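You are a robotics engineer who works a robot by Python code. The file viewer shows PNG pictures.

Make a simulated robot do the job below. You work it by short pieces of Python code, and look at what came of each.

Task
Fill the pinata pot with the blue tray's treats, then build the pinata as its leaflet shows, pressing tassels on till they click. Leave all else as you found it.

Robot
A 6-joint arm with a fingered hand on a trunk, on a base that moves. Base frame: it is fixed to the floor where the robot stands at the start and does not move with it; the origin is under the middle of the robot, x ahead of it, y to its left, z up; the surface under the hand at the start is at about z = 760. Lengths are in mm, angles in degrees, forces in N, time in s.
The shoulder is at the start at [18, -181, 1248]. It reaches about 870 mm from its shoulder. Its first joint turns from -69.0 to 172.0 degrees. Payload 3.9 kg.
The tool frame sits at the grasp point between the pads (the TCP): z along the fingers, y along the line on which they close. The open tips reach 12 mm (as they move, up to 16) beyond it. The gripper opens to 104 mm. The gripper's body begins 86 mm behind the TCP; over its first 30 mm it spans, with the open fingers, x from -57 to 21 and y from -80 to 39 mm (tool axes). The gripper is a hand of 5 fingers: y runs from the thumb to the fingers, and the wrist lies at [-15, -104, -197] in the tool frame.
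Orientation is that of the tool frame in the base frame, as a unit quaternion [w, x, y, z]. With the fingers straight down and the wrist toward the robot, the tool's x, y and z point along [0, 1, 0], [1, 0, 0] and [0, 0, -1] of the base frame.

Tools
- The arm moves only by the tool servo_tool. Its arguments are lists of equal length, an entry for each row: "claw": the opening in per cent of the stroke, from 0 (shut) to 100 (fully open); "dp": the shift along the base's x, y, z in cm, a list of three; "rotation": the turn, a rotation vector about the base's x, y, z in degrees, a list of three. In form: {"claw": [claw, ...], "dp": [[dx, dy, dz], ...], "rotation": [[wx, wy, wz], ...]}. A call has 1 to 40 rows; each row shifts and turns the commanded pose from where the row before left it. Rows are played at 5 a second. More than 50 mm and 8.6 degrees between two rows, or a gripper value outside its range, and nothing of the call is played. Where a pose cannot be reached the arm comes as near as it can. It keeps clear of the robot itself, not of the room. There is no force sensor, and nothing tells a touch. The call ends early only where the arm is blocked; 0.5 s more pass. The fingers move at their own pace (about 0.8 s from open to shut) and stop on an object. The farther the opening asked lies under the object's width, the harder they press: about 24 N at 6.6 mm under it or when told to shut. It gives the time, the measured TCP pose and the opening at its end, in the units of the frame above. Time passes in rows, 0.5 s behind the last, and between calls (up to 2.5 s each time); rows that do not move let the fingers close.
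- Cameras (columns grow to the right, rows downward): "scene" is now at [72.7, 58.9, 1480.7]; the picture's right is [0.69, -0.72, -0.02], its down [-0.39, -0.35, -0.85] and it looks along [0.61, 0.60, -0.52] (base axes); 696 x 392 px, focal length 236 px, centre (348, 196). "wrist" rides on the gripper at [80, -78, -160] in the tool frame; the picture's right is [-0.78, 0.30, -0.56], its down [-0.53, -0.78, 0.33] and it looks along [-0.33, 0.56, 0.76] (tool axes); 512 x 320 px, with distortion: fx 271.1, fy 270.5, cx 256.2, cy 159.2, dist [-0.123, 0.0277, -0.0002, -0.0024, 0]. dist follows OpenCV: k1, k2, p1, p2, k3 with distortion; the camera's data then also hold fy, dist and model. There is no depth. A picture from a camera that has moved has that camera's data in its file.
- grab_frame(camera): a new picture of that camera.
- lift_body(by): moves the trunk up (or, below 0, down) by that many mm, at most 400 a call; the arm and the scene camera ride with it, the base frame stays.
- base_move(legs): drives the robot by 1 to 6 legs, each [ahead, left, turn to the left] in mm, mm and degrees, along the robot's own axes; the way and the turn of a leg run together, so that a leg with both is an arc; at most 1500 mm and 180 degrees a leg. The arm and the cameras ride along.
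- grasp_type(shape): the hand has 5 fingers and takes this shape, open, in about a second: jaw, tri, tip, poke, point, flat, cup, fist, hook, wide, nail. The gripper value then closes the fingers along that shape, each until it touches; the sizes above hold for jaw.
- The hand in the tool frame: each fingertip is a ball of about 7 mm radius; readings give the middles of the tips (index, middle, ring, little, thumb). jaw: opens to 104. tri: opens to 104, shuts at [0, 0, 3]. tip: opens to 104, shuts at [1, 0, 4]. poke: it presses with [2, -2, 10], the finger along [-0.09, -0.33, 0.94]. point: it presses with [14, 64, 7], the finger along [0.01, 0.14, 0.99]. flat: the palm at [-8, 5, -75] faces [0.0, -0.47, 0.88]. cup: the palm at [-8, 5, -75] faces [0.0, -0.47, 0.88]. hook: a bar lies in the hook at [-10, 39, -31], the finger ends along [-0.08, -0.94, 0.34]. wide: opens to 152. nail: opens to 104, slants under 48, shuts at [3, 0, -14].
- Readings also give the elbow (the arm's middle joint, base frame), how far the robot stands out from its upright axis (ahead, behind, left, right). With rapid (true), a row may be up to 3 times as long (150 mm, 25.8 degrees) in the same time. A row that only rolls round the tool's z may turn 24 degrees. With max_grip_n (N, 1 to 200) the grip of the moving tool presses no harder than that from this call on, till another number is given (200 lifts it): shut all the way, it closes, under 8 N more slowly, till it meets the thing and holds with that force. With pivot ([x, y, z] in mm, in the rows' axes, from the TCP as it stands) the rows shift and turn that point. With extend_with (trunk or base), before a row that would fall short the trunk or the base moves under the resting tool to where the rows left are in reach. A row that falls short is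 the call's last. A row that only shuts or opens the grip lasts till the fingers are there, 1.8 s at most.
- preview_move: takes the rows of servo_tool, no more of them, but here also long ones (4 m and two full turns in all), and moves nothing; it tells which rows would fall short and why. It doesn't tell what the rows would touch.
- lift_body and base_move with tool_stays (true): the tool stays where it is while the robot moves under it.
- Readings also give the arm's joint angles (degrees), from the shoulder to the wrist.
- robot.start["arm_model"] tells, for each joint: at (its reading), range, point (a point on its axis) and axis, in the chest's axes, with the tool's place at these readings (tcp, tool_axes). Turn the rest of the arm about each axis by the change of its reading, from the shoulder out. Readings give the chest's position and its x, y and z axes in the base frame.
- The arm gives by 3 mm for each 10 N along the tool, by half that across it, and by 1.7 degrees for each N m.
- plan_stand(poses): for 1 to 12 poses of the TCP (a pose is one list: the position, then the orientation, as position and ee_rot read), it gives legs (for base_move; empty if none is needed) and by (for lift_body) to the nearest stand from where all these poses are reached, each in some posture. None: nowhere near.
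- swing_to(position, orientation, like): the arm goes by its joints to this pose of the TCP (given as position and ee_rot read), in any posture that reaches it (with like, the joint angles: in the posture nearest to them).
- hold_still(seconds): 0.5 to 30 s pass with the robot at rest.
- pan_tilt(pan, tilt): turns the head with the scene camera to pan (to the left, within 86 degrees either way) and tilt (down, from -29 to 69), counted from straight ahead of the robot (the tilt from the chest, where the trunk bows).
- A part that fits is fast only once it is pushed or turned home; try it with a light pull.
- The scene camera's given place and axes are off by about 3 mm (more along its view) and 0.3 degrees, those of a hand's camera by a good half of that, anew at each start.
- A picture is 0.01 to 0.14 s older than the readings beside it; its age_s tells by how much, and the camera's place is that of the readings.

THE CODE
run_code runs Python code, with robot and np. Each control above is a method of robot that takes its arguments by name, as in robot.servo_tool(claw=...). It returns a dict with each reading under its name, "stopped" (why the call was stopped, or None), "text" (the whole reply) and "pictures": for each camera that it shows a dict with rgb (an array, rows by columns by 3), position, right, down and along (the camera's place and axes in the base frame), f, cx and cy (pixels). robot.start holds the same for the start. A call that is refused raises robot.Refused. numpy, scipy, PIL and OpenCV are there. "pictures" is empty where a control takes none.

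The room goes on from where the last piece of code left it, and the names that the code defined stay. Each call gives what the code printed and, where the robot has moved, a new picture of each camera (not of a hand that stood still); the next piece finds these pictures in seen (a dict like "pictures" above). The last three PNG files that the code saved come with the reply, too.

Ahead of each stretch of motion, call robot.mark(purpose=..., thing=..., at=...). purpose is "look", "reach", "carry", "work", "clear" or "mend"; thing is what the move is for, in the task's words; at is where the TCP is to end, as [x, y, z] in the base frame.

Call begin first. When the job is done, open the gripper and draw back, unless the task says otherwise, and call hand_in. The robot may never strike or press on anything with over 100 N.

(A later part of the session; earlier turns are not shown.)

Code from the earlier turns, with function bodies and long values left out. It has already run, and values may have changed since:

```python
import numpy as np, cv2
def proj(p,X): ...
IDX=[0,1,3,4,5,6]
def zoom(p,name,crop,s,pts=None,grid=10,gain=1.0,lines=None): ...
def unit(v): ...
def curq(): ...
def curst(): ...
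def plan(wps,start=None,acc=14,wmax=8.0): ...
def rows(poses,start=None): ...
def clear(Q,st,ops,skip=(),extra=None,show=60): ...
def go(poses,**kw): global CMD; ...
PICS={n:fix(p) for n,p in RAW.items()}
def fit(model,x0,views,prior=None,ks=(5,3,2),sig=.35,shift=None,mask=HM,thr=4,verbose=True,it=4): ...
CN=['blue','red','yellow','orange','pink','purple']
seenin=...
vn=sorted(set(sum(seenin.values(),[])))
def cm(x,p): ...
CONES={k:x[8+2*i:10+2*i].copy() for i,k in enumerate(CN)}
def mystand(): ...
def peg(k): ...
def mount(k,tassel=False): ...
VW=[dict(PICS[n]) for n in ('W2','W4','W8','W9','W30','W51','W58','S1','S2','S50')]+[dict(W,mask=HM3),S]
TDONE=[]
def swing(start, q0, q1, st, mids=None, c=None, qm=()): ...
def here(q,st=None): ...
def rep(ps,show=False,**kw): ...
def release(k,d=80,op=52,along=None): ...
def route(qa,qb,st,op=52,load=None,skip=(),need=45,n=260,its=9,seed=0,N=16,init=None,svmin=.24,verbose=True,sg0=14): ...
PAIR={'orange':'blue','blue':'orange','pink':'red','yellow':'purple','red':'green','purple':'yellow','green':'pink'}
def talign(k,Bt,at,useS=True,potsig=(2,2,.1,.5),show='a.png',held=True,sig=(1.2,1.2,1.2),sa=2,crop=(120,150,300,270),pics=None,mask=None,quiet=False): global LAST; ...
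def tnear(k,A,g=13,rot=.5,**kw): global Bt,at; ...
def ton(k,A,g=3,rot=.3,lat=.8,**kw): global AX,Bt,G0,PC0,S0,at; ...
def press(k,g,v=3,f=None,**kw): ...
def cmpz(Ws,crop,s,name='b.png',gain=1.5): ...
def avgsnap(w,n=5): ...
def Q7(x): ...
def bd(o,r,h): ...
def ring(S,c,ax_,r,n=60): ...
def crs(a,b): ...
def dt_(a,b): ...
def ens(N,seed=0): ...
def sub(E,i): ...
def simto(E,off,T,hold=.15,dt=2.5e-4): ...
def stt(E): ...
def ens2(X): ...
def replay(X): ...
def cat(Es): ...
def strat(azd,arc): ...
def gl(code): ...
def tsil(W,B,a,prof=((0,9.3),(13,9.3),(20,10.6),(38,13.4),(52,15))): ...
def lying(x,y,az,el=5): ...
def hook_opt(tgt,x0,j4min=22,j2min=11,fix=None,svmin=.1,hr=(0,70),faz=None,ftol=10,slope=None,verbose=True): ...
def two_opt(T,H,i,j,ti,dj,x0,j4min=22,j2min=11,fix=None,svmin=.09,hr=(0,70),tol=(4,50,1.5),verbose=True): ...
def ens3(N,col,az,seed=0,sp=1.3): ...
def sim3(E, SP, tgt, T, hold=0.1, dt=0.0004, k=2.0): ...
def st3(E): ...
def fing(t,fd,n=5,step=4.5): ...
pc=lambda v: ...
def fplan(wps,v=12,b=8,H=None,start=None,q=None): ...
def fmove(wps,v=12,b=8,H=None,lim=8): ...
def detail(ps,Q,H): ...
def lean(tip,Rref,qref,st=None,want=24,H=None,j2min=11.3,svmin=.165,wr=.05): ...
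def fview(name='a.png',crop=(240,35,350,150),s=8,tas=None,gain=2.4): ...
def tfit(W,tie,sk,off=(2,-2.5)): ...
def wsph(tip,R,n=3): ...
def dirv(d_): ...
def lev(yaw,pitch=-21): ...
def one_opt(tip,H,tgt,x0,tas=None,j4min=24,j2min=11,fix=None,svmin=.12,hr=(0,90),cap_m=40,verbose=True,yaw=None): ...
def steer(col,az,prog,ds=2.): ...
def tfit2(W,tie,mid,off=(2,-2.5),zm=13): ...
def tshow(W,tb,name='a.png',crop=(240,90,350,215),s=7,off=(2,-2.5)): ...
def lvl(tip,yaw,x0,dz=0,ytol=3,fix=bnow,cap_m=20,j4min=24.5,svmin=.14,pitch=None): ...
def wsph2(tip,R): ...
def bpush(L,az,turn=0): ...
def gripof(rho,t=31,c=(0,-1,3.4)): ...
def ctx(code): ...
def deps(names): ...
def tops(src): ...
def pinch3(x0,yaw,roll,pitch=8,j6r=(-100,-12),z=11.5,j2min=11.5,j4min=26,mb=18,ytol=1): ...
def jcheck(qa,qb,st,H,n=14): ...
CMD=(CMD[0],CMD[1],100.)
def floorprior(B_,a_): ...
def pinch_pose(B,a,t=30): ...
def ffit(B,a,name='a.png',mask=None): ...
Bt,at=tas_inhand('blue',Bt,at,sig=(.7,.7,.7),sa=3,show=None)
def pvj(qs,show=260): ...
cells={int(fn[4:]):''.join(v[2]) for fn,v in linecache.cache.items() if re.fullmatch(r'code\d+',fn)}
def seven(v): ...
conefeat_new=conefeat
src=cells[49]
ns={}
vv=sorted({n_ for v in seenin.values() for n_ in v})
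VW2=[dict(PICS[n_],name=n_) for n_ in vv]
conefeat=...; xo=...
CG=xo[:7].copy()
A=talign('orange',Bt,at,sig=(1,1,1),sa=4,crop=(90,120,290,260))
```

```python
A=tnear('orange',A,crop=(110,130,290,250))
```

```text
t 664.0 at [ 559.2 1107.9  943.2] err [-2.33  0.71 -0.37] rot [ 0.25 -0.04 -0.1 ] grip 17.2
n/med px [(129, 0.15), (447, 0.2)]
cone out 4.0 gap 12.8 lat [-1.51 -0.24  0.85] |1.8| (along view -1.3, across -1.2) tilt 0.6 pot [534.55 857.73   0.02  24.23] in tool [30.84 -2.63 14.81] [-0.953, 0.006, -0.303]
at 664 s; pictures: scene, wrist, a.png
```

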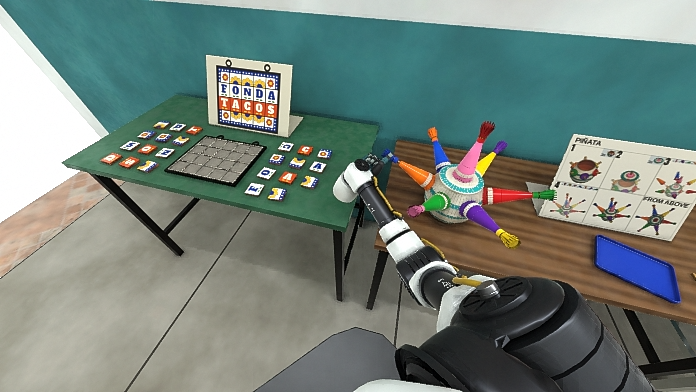

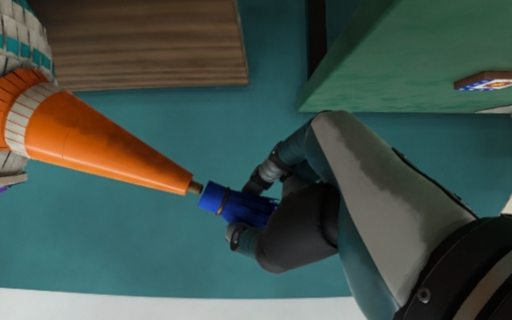

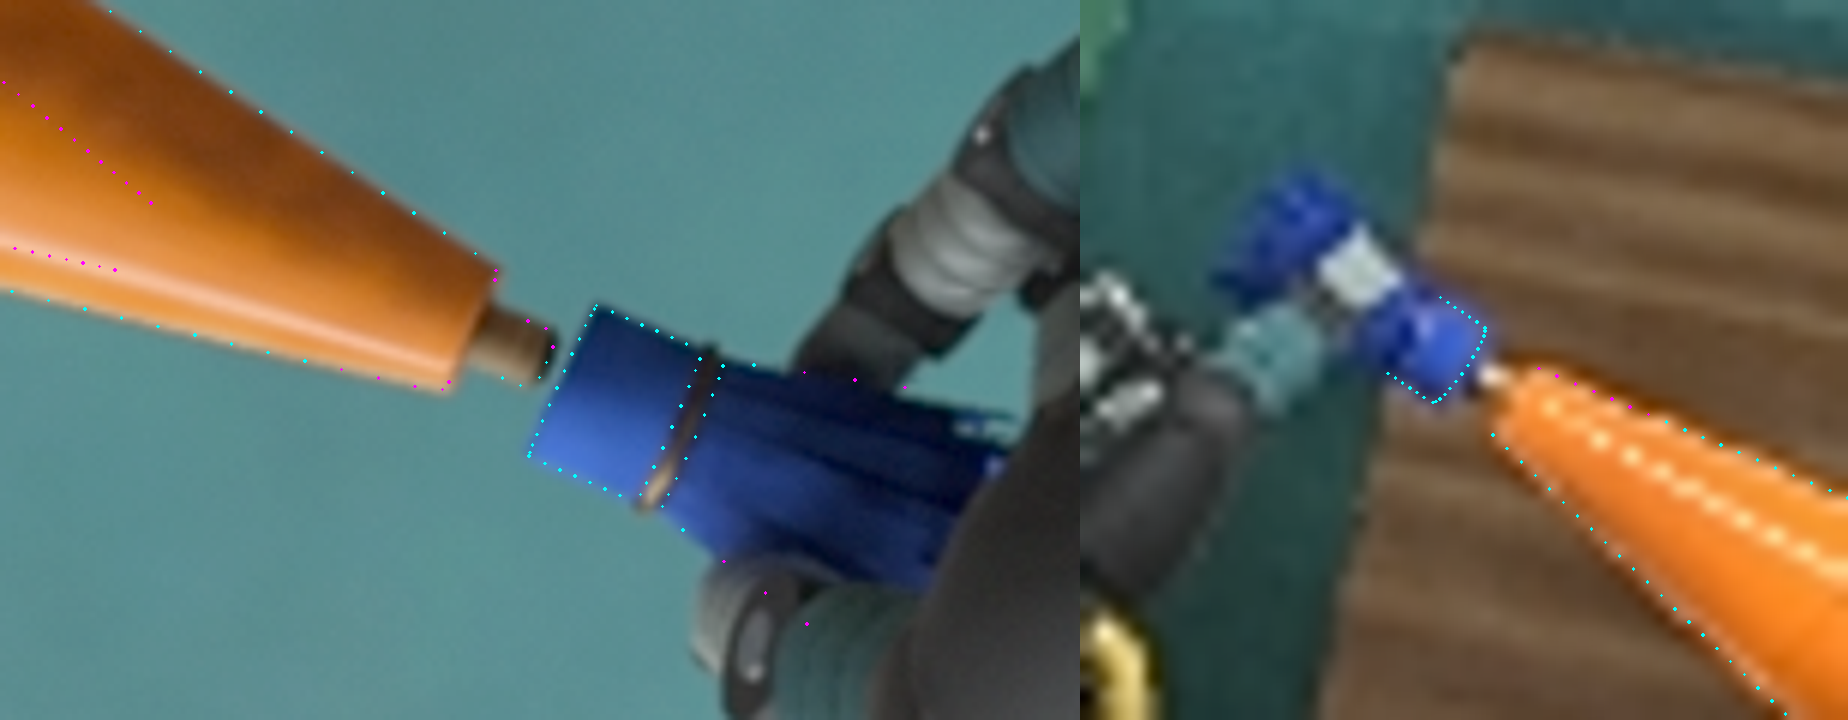

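```python
A=ton('orange',A,crop=(110,130,290,250))
```

```text
t 664.8 at [ 560.5 1097.9  938.4] err [-1.3  -0.67 -0.37] rot [-0.07 -0.15 -0.12] grip 17.2
n/med px [(126, 0.2), (445, 0.21)]
cone out 3.7 gap 3.3 lat [ 0.67  0.02 -0.18] |0.7| (along view 0.6, across 0.3) tilt 1.2 pot [534.99 857.15   0.03  24.18] in tool [31.04 -2.61 14.74] [-0.958, 0.007, -0.288]
[0.7, 15.4, 3.6] [1.4, -17.9, 2.8]
at 665 s; pictures: scene, wrist, a.png
```

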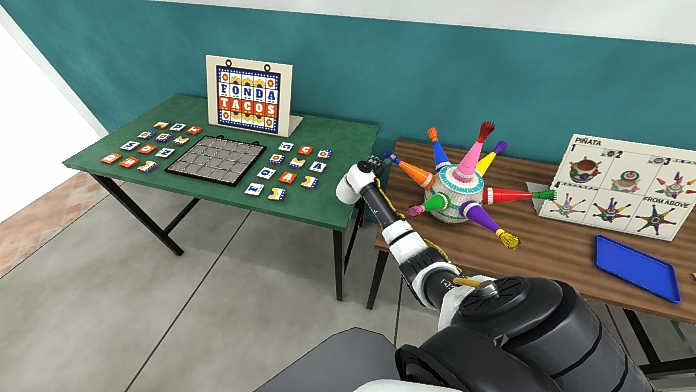

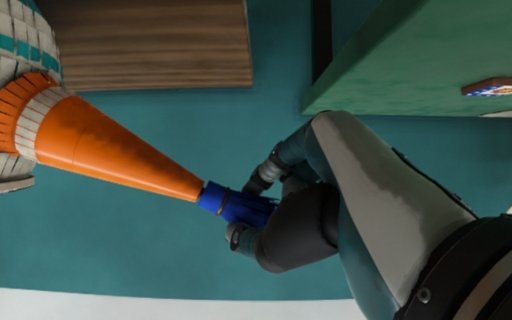

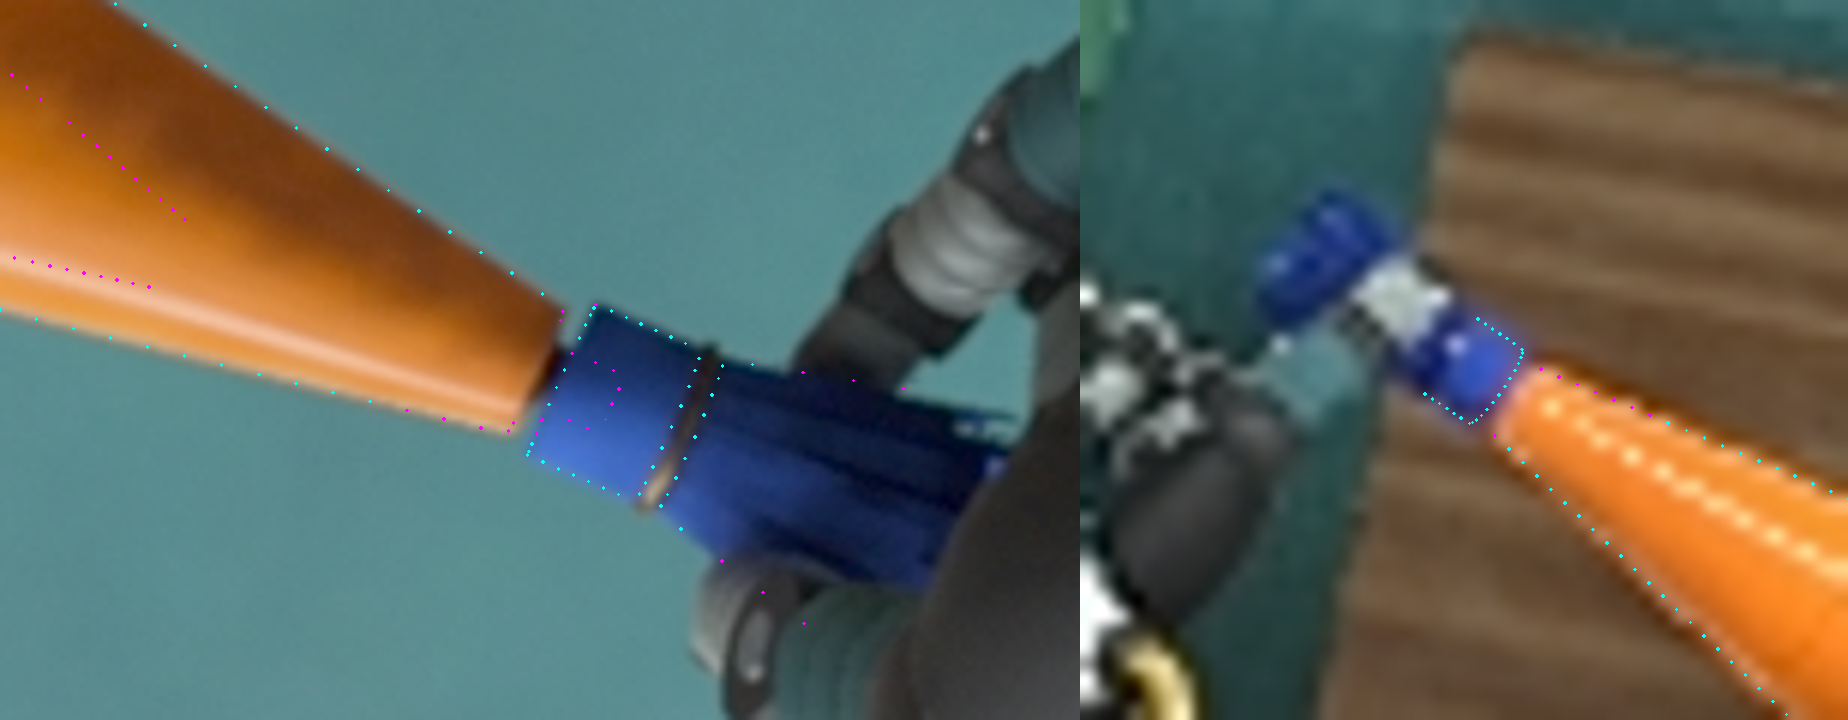

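```python
Bt,at=A['Bt'],unit(A['at']+at);W_0=A['W']
A=press('orange',-6.0,f=11,crop=(110,130,290,250));W_a=A['W']
```

```text
t 665.8 at [ 558.7 1097.3  937.9] err [-2.31  6.87  2.88] rot [ 0.09 -0.32  0.22] grip 16.1
n/med px [(125, 0.17), (439, 0.19)]
cone out 3.6 gap 1.0 lat [ 0.11  0.1  -0.23] |0.3| (along view 0.0, across 0.3) tilt 0.3 pot [535.11 857.53   0.01  24.17] in tool [29.33 -2.38 14.8 ] [-0.955, 0.002, -0.297]
commanded -6.0 held back 7.2 [[-0.1, 15.3, 4.3], [-7.9, -3.2, -58.7]] [-1.6, -16.8, 2.7] cone end in tool [30.31 -2.65 15.17]
at 666 s; pictures: scene, wrist, a.png
```

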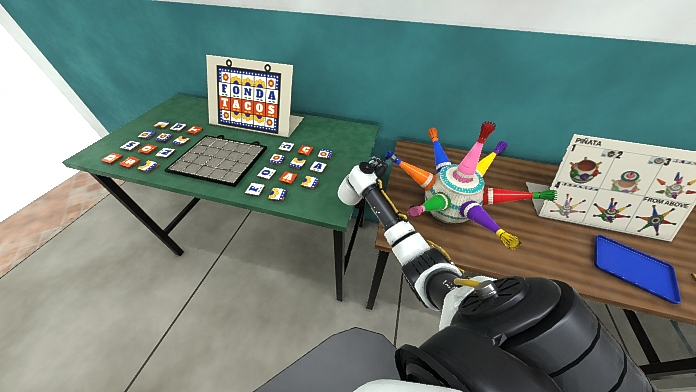

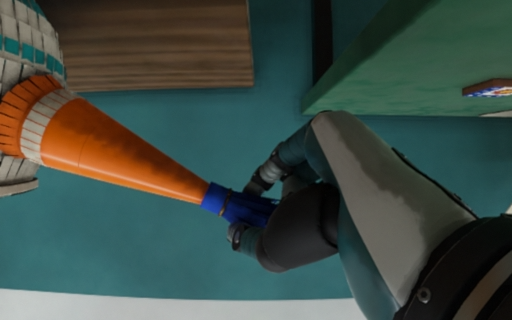

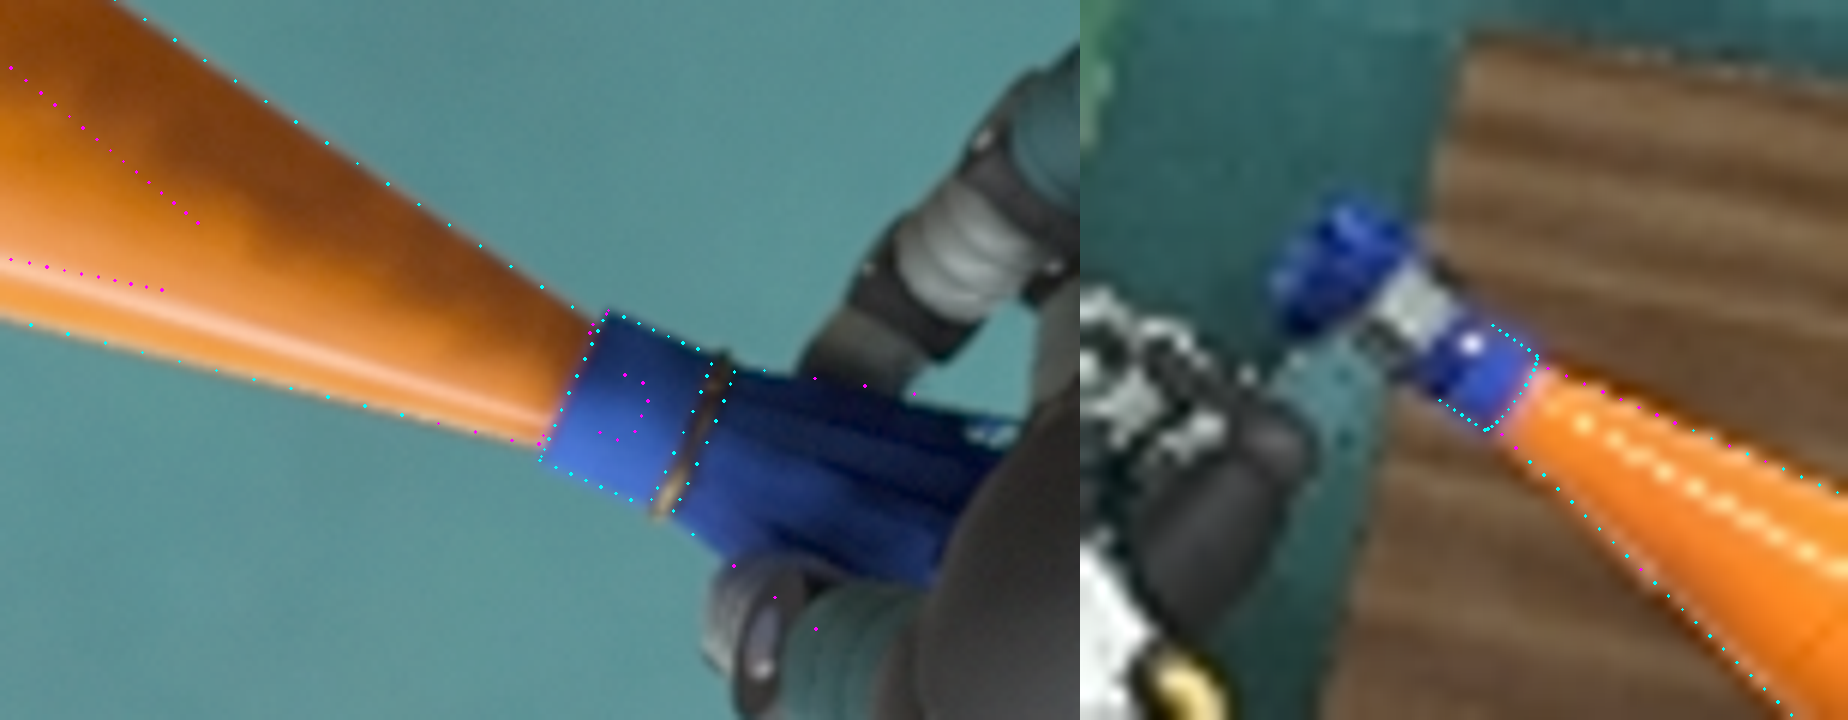

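```python
Bt,at=A['Bt'],A['at']
A=press('orange',5.5,slide=6,crop=(110,130,290,250));cmpz([W_a,A['W']],(10,70,260,230),6,gain=1.4)
```

```text
t 667.0 at [ 559.4 1101.8  939.3] err [-2.62  0.97 -0.51] rot [-0.07 -0.15 -0.12] grip 16.4
n/med px [(126, 0.18), (445, 0.22)]
cone out 8.0 gap 1.0 lat [ 1.29 -0.07 -0.15] |1.3| (along view 1.2, across 0.4) tilt 1.1 pot [535.34 858.59   0.03  24.28] in tool [29.68 -1.92 15.67] [-0.957, -0.008, -0.289]
commanded 5.5 held back 0.4 [[-0.1, 15.3, 4.3], [-7.9, -3.2, -58.7]] [0.3, -16.5, 2.9] cone end in tool [30.92 -2.77 15.03]
at 667 s; pictures: scene, wrist, a.png, b.png
```

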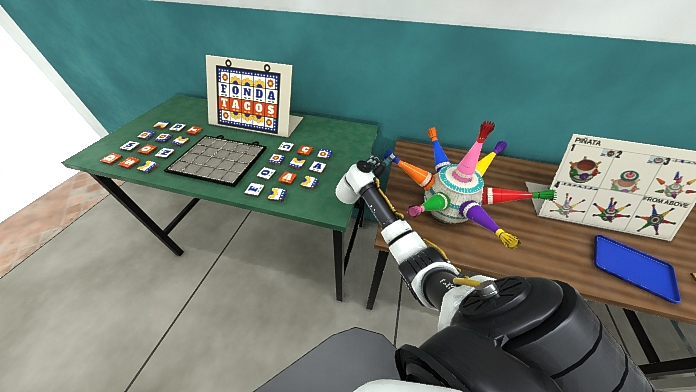

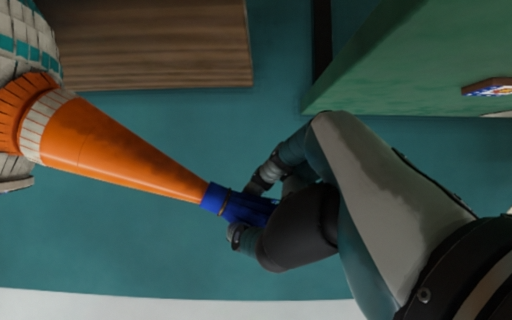

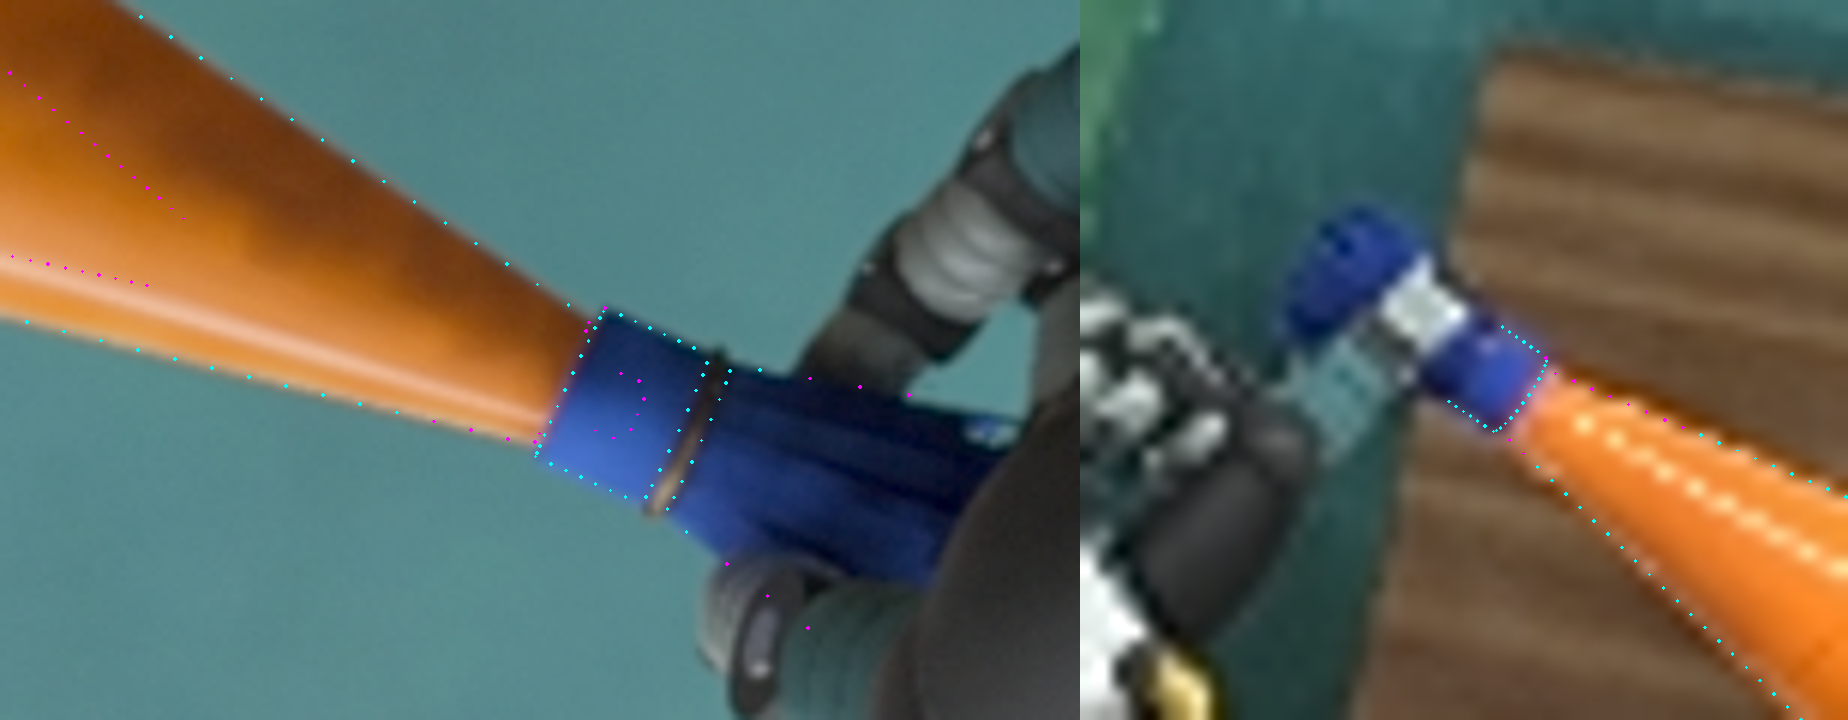

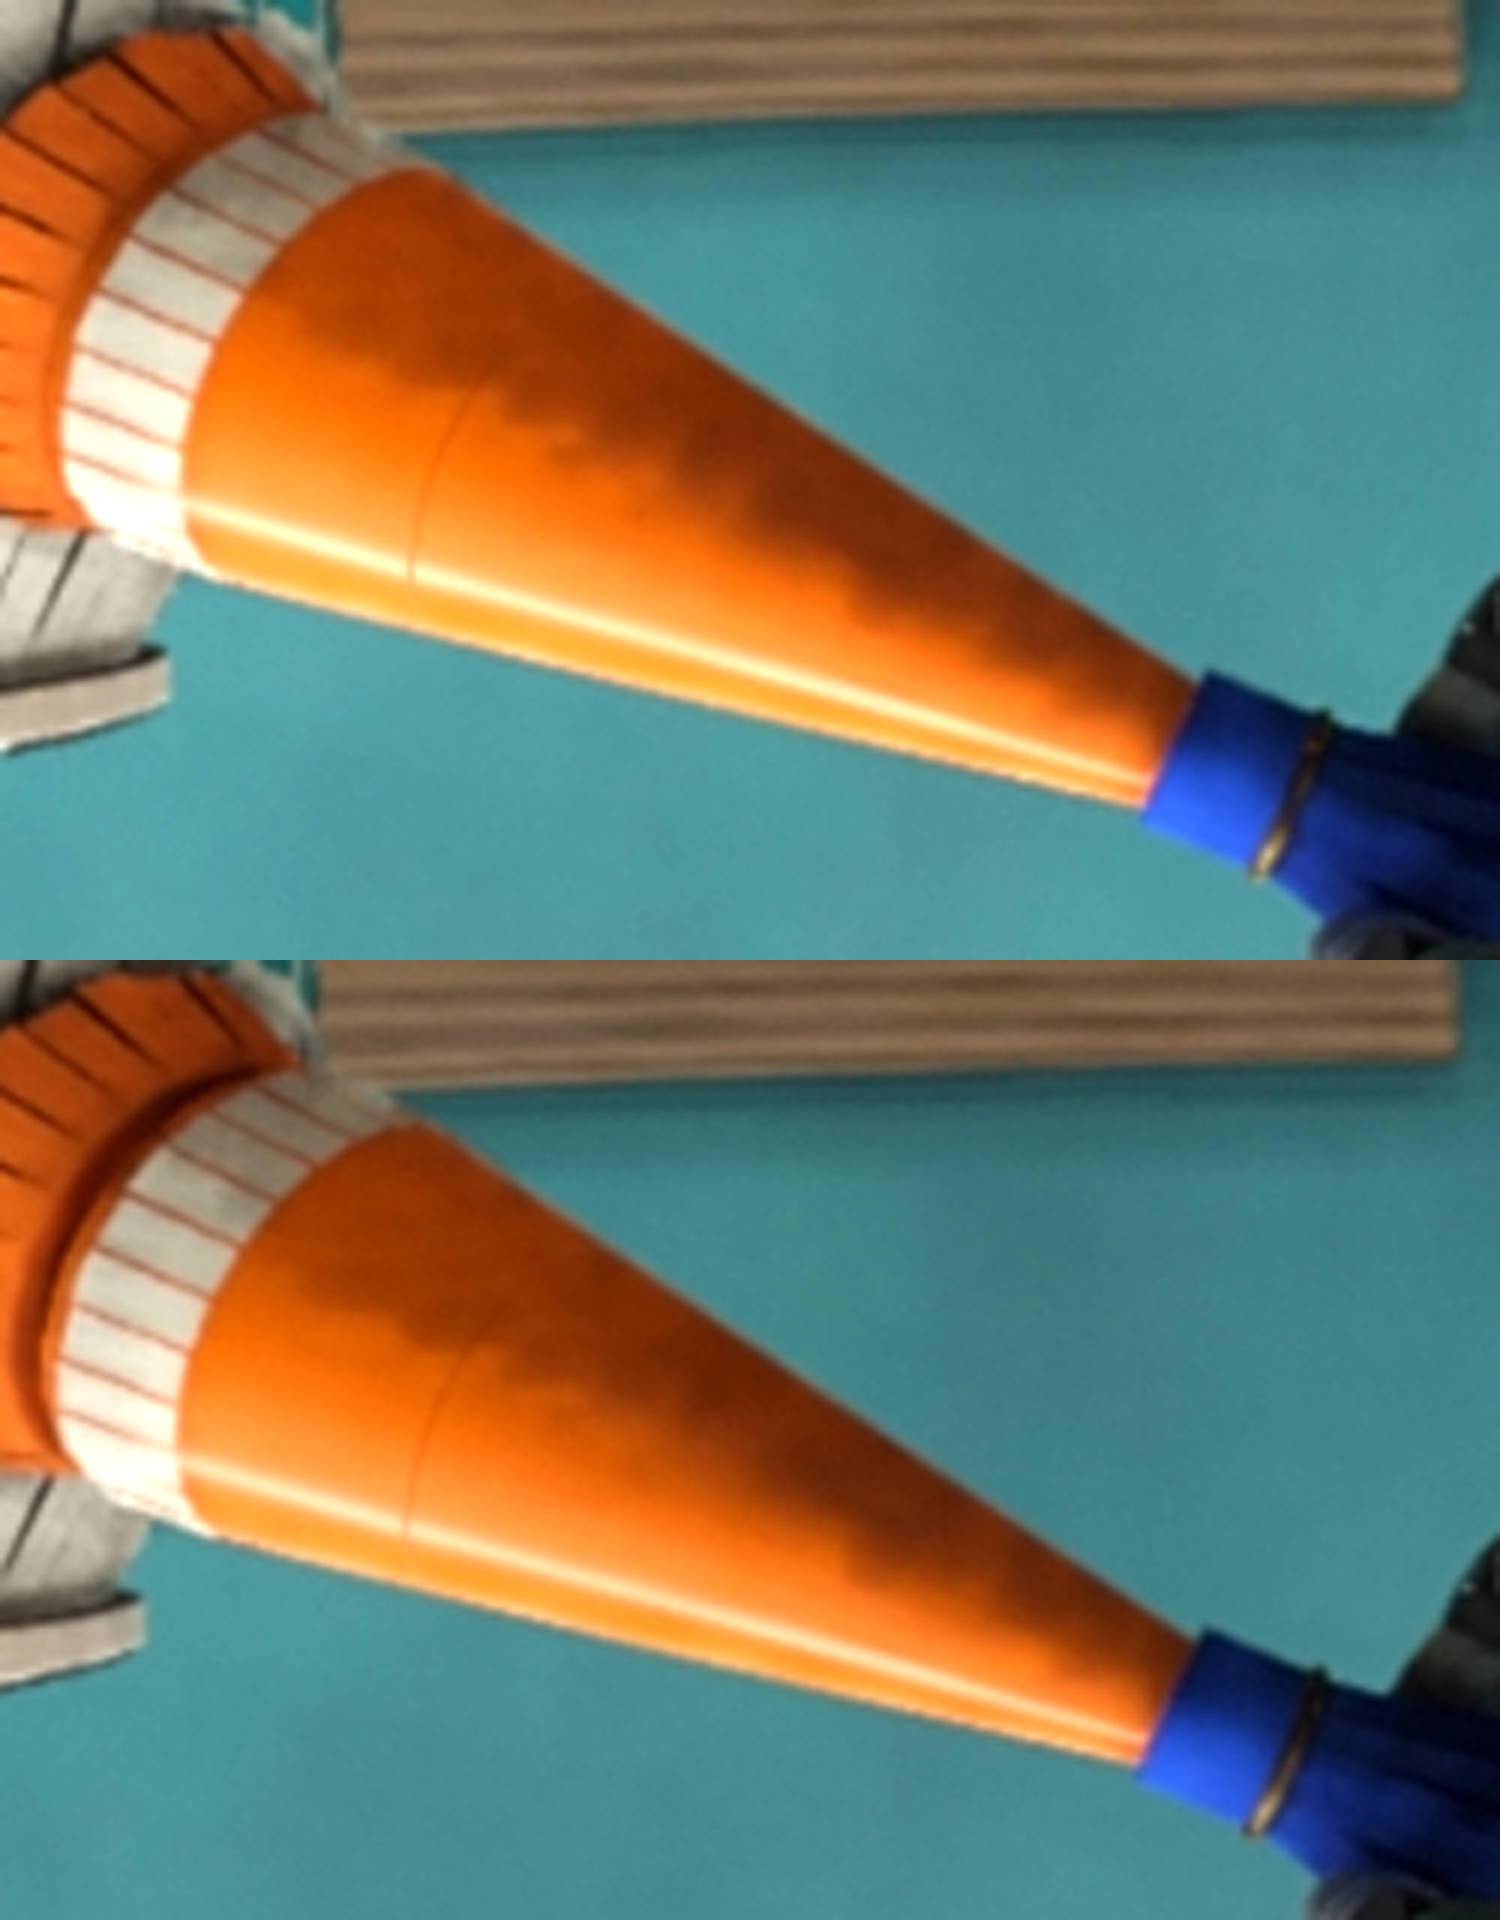

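```python
A=press('orange',-3.0,slide=6,crop=(110,130,290,250));cmpz([W_a,A['W']],(0,60,130,190),6,gain=1.4)
TDONE.append('orange');mount('orange',True)
```

```text
t 667.8 at [ 559.6 1095.2  937.2] err [-1.67  2.06  0.93] rot [-0.05 -0.2   0.15] grip 16.4
n/med px [(125, 0.18), (443, 0.21)]
cone out 3.8 gap 0.8 lat [ 0.89 -0.05 -0.09] |0.9| (along view 0.9, across 0.3) tilt 1.3 pot [534.71 858.41   0.    24.22] in tool [29.32 -2.29 14.84] [-0.96, 0.005, -0.278]
commanded -3.0 held back 2.1 [[-0.1, 15.3, 4.3], [-7.9, -3.2, -58.7]] [-1.3, -16.8, 3.4] cone end in tool [30.25 -2.87 14.41]
at 668 s; pictures: scene, wrist, a.png, b.png
```

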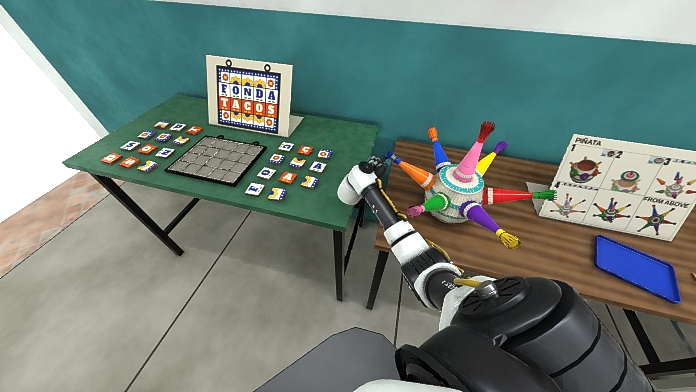

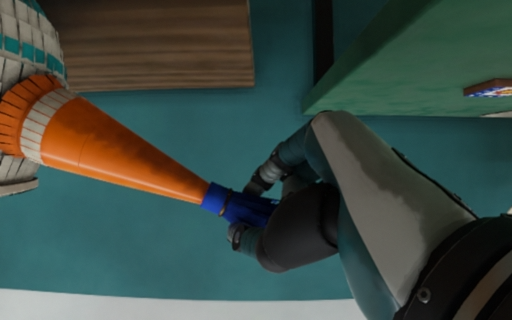

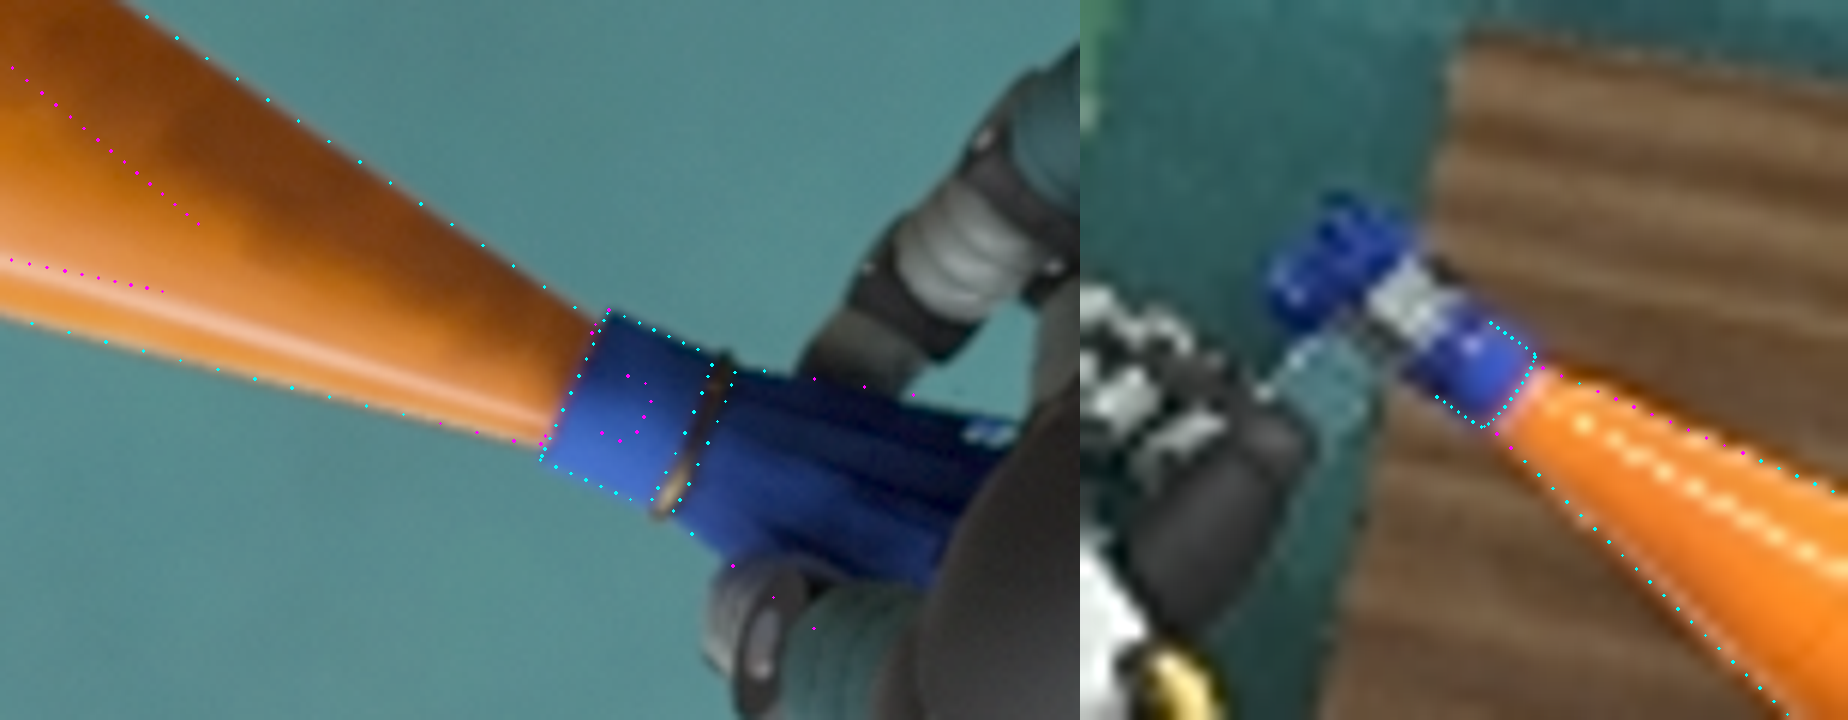

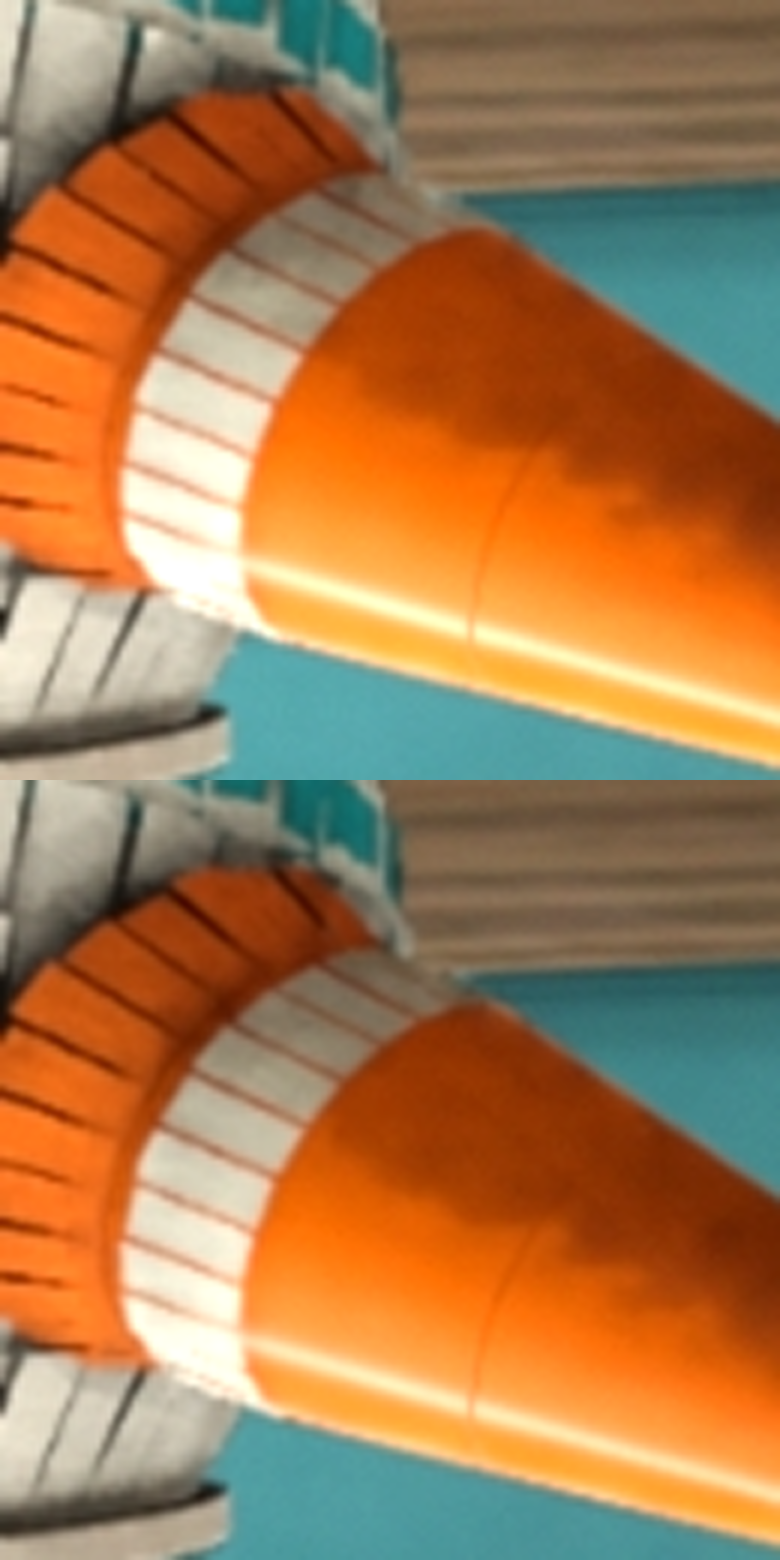

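```python
P0,R0,_=CMD;al=unit(-R0[:,2]+.6*peg('orange')[1]);s0,s1,qr=release('orange',60,op=48,along=al);st=curst()
qe=Q7([22,18,102,135,72,92]);print(qr[IDX].round(),here(qe,st)[0].round(),clear([qe],st,104,show=250))
qm1=route(qr,qe,st,need=60,n=150,its=5,op=80)
ps=[s0]+plan([dict(p=s1[0],b=12,v=25)]+swing(s1,qr,qe,st,qm=qm1,c=100),start=s0);Q=rep(ps,True)
print([clear([q],st,p_[2]*1.04,show=999)['c_orange'][0] for q,p_ in zip(Q,ps)],[round(p_[2]) for p_ in ps]);print(clear(Q[1:],st,[p_[2]*1.04 for p_ in ps[1:]],show=100));print(robot.preview_move(**rows(ps))['text'].split('\n')[0])
```

```text
[ 24.  16.  80. 123.  66. 104.] [ 497. 1170. 1027.] {'table': (208, 0, 'hand'), 'pegs': (223, 0, 'hand'), 'green_table': (153, 0, 'hand'), 'c_orange': (82, 0, 'hand'), 'c_purple': (233, 0, 'arm'), 'c_green': (114, 0, 'arm'), 'legs': (231, 0, 'hand')}
route cost 232 len 232 sv 0.58 clear [ 42.  55.  71.  85.  94. 100. 101.  99.  94.  89.  83.  78.  75.  74.  76.  82.]
rows 10 ikerr 0.0001 margin 28 maxdq 7 qend [ 22.  18. 102. 135.  72.  92.] clear {'green_table': (55, 3, 'hand'), 'c_orange': (3, 0, 'hand'), 'c_green': (55, 0, 'arm')}
  sv min 0.58 j2 min 16
[[ 561 1093  936   23   24   80  131   64  105]
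 [ 557 1100  936   23   23   80  130   64  105]
 [ 547 1117  934   23   21   80  127   65  105]
 [ 535 1136  933   24   17   80  124   65  104]
 [ 534 1159  948   25   16   82  125   64  103]
 [ 539 1183  979   27   17   85  130   62  101]
 [ 535 1192 1016   27   18   91  135   63   97]
 [ 517 1172 1028   24   20   98  136   68   95]
 [ 502 1164 1027   22   19  102  135   72   93]
 [ 497 1170 1027   22   18  102  135   72   92]]
[3, 6, 8, 20, 40, 70, 98, 84, 76, 82] [48, 48, 48, 48, 51, 57, 68, 82, 95, 100]
{'green_table': (55, 2, 'hand'), 'c_orange': (6, 0, 'hand'), 'c_green': (60, 0, 'arm')}
every row is in reach
at 668 s; pictures: scene, wrist
```

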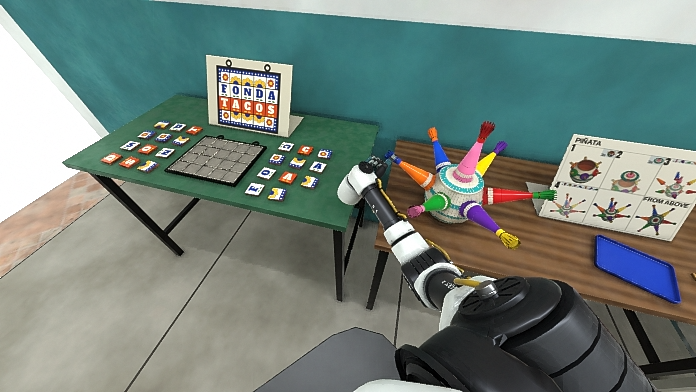

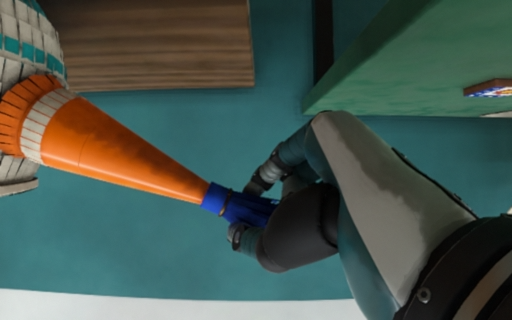

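```python
best=[]
for q in [[22,22,112,135,62,92],[26,24,108,135,55,92],[24,26,115,135,55,92],[30,24,105,132,52,95]]:
    q=Q7(np.array(q,float));c_=clear([q],st,104,show=999);m=min(v[0] for v in c_.values());print(q[IDX],here(q,st)[0].round(),m);best.append((min(m,150)-.1*np.linalg.norm(here(q,st)[0]-s1[0]),q))
qe=max(best,key=lambda r:r[0])[1];qm1=route(qr,qe,st,need=55,n=150,its=5,op=80)
ps=[s0]+plan([dict(p=s1[0],b=12,v=25)]+swing(s1,qr,qe,st,qm=qm1,c=100),start=s0);Q=rep(ps,True);m=clear(Q[4:],st,[p_[2]*1.04 for p_ in ps[4:]],show=100);print(m);t=robot.preview_move(**rows(ps))['text'].split('\n')[0];print(t)
assert t.startswith('every') and min(v[0] for v in m.values())>25
robot.mark(purpose='clear',thing='blue tassel on the orange cone',at=[float(v) for v in ps[-1][0]])
go(ps)
Wz=avgsnap('W',3);Sz=avgsnap('S',6);L=[proj(Sz,np.array([peg(k)[0]+peg(k)[1]*t for t in (20,122,172)])) for k in PAIR]
zoom(Sz,'a.png',(370,105,570,260),7,grid=0,gain=1.2);zoom(Wz,'b.png',(0,0,512,320),3,grid=0,gain=1.4)
```

```text
[ 22.  22. 112. 135.  62.  92.] [ 490. 1187. 1138.] 113
[ 26.  24. 108. 135.  55.  92.] [ 513. 1200. 1175.] 103
[ 24.  26. 115. 135.  55.  92.] [ 487. 1192. 1211.] 106
[ 30.  24. 105. 132.  52.  95.] [ 527. 1203. 1207.] 101
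route cost 324 len 324 sv 0.58 clear [ 42.  53.  76.  97. 110. 110. 110. 109. 108. 107. 106. 106. 106. 107. 109. 111.]
rows 11 ikerr 0.0001 margin 29 maxdq 7 qend [ 22.  22. 112. 135.  62.  92.] clear {'green_table': (56, 3, 'hand'), 'c_orange': (3, 0, 'hand'), 'c_green': (55, 0, 'arm')}
  sv min 0.58 j2 min 16
[[ 561 1093  936   23   24   80  131   64  105]
 [ 556 1101  936   23   23   80  130   64  105]
 [ 545 1120  934   23   20   80  127   65  105]
 [ 532 1141  934   24   17   80  124   65  104]
 [ 532 1162  961   25   16   84  124   64  102]
 [ 533 1182 1000   25   16   89  127   62   99]
 [ 529 1194 1041   26   17   94  129   61   97]
 [ 521 1193 1084   25   19  101  132   61   96]
 [ 507 1181 1113   23   22  107  134   63   95]
 [ 495 1184 1131   22   22  111  135   63   93]
 [ 490 1187 1138   22   22  112  135   62   92]]
{'green_table': (83, 0, 'hand'), 'c_orange': (44, 0, 'hand')}
every row is in reach
t 671.3 at [ 489.9 1187.5 1138.4] err [-0.57  0.77  0.61] rot [-0.1   0.3  -0.09] grip 96.5
at 674 s; pictures: scene, wrist, a.png, b.png
```

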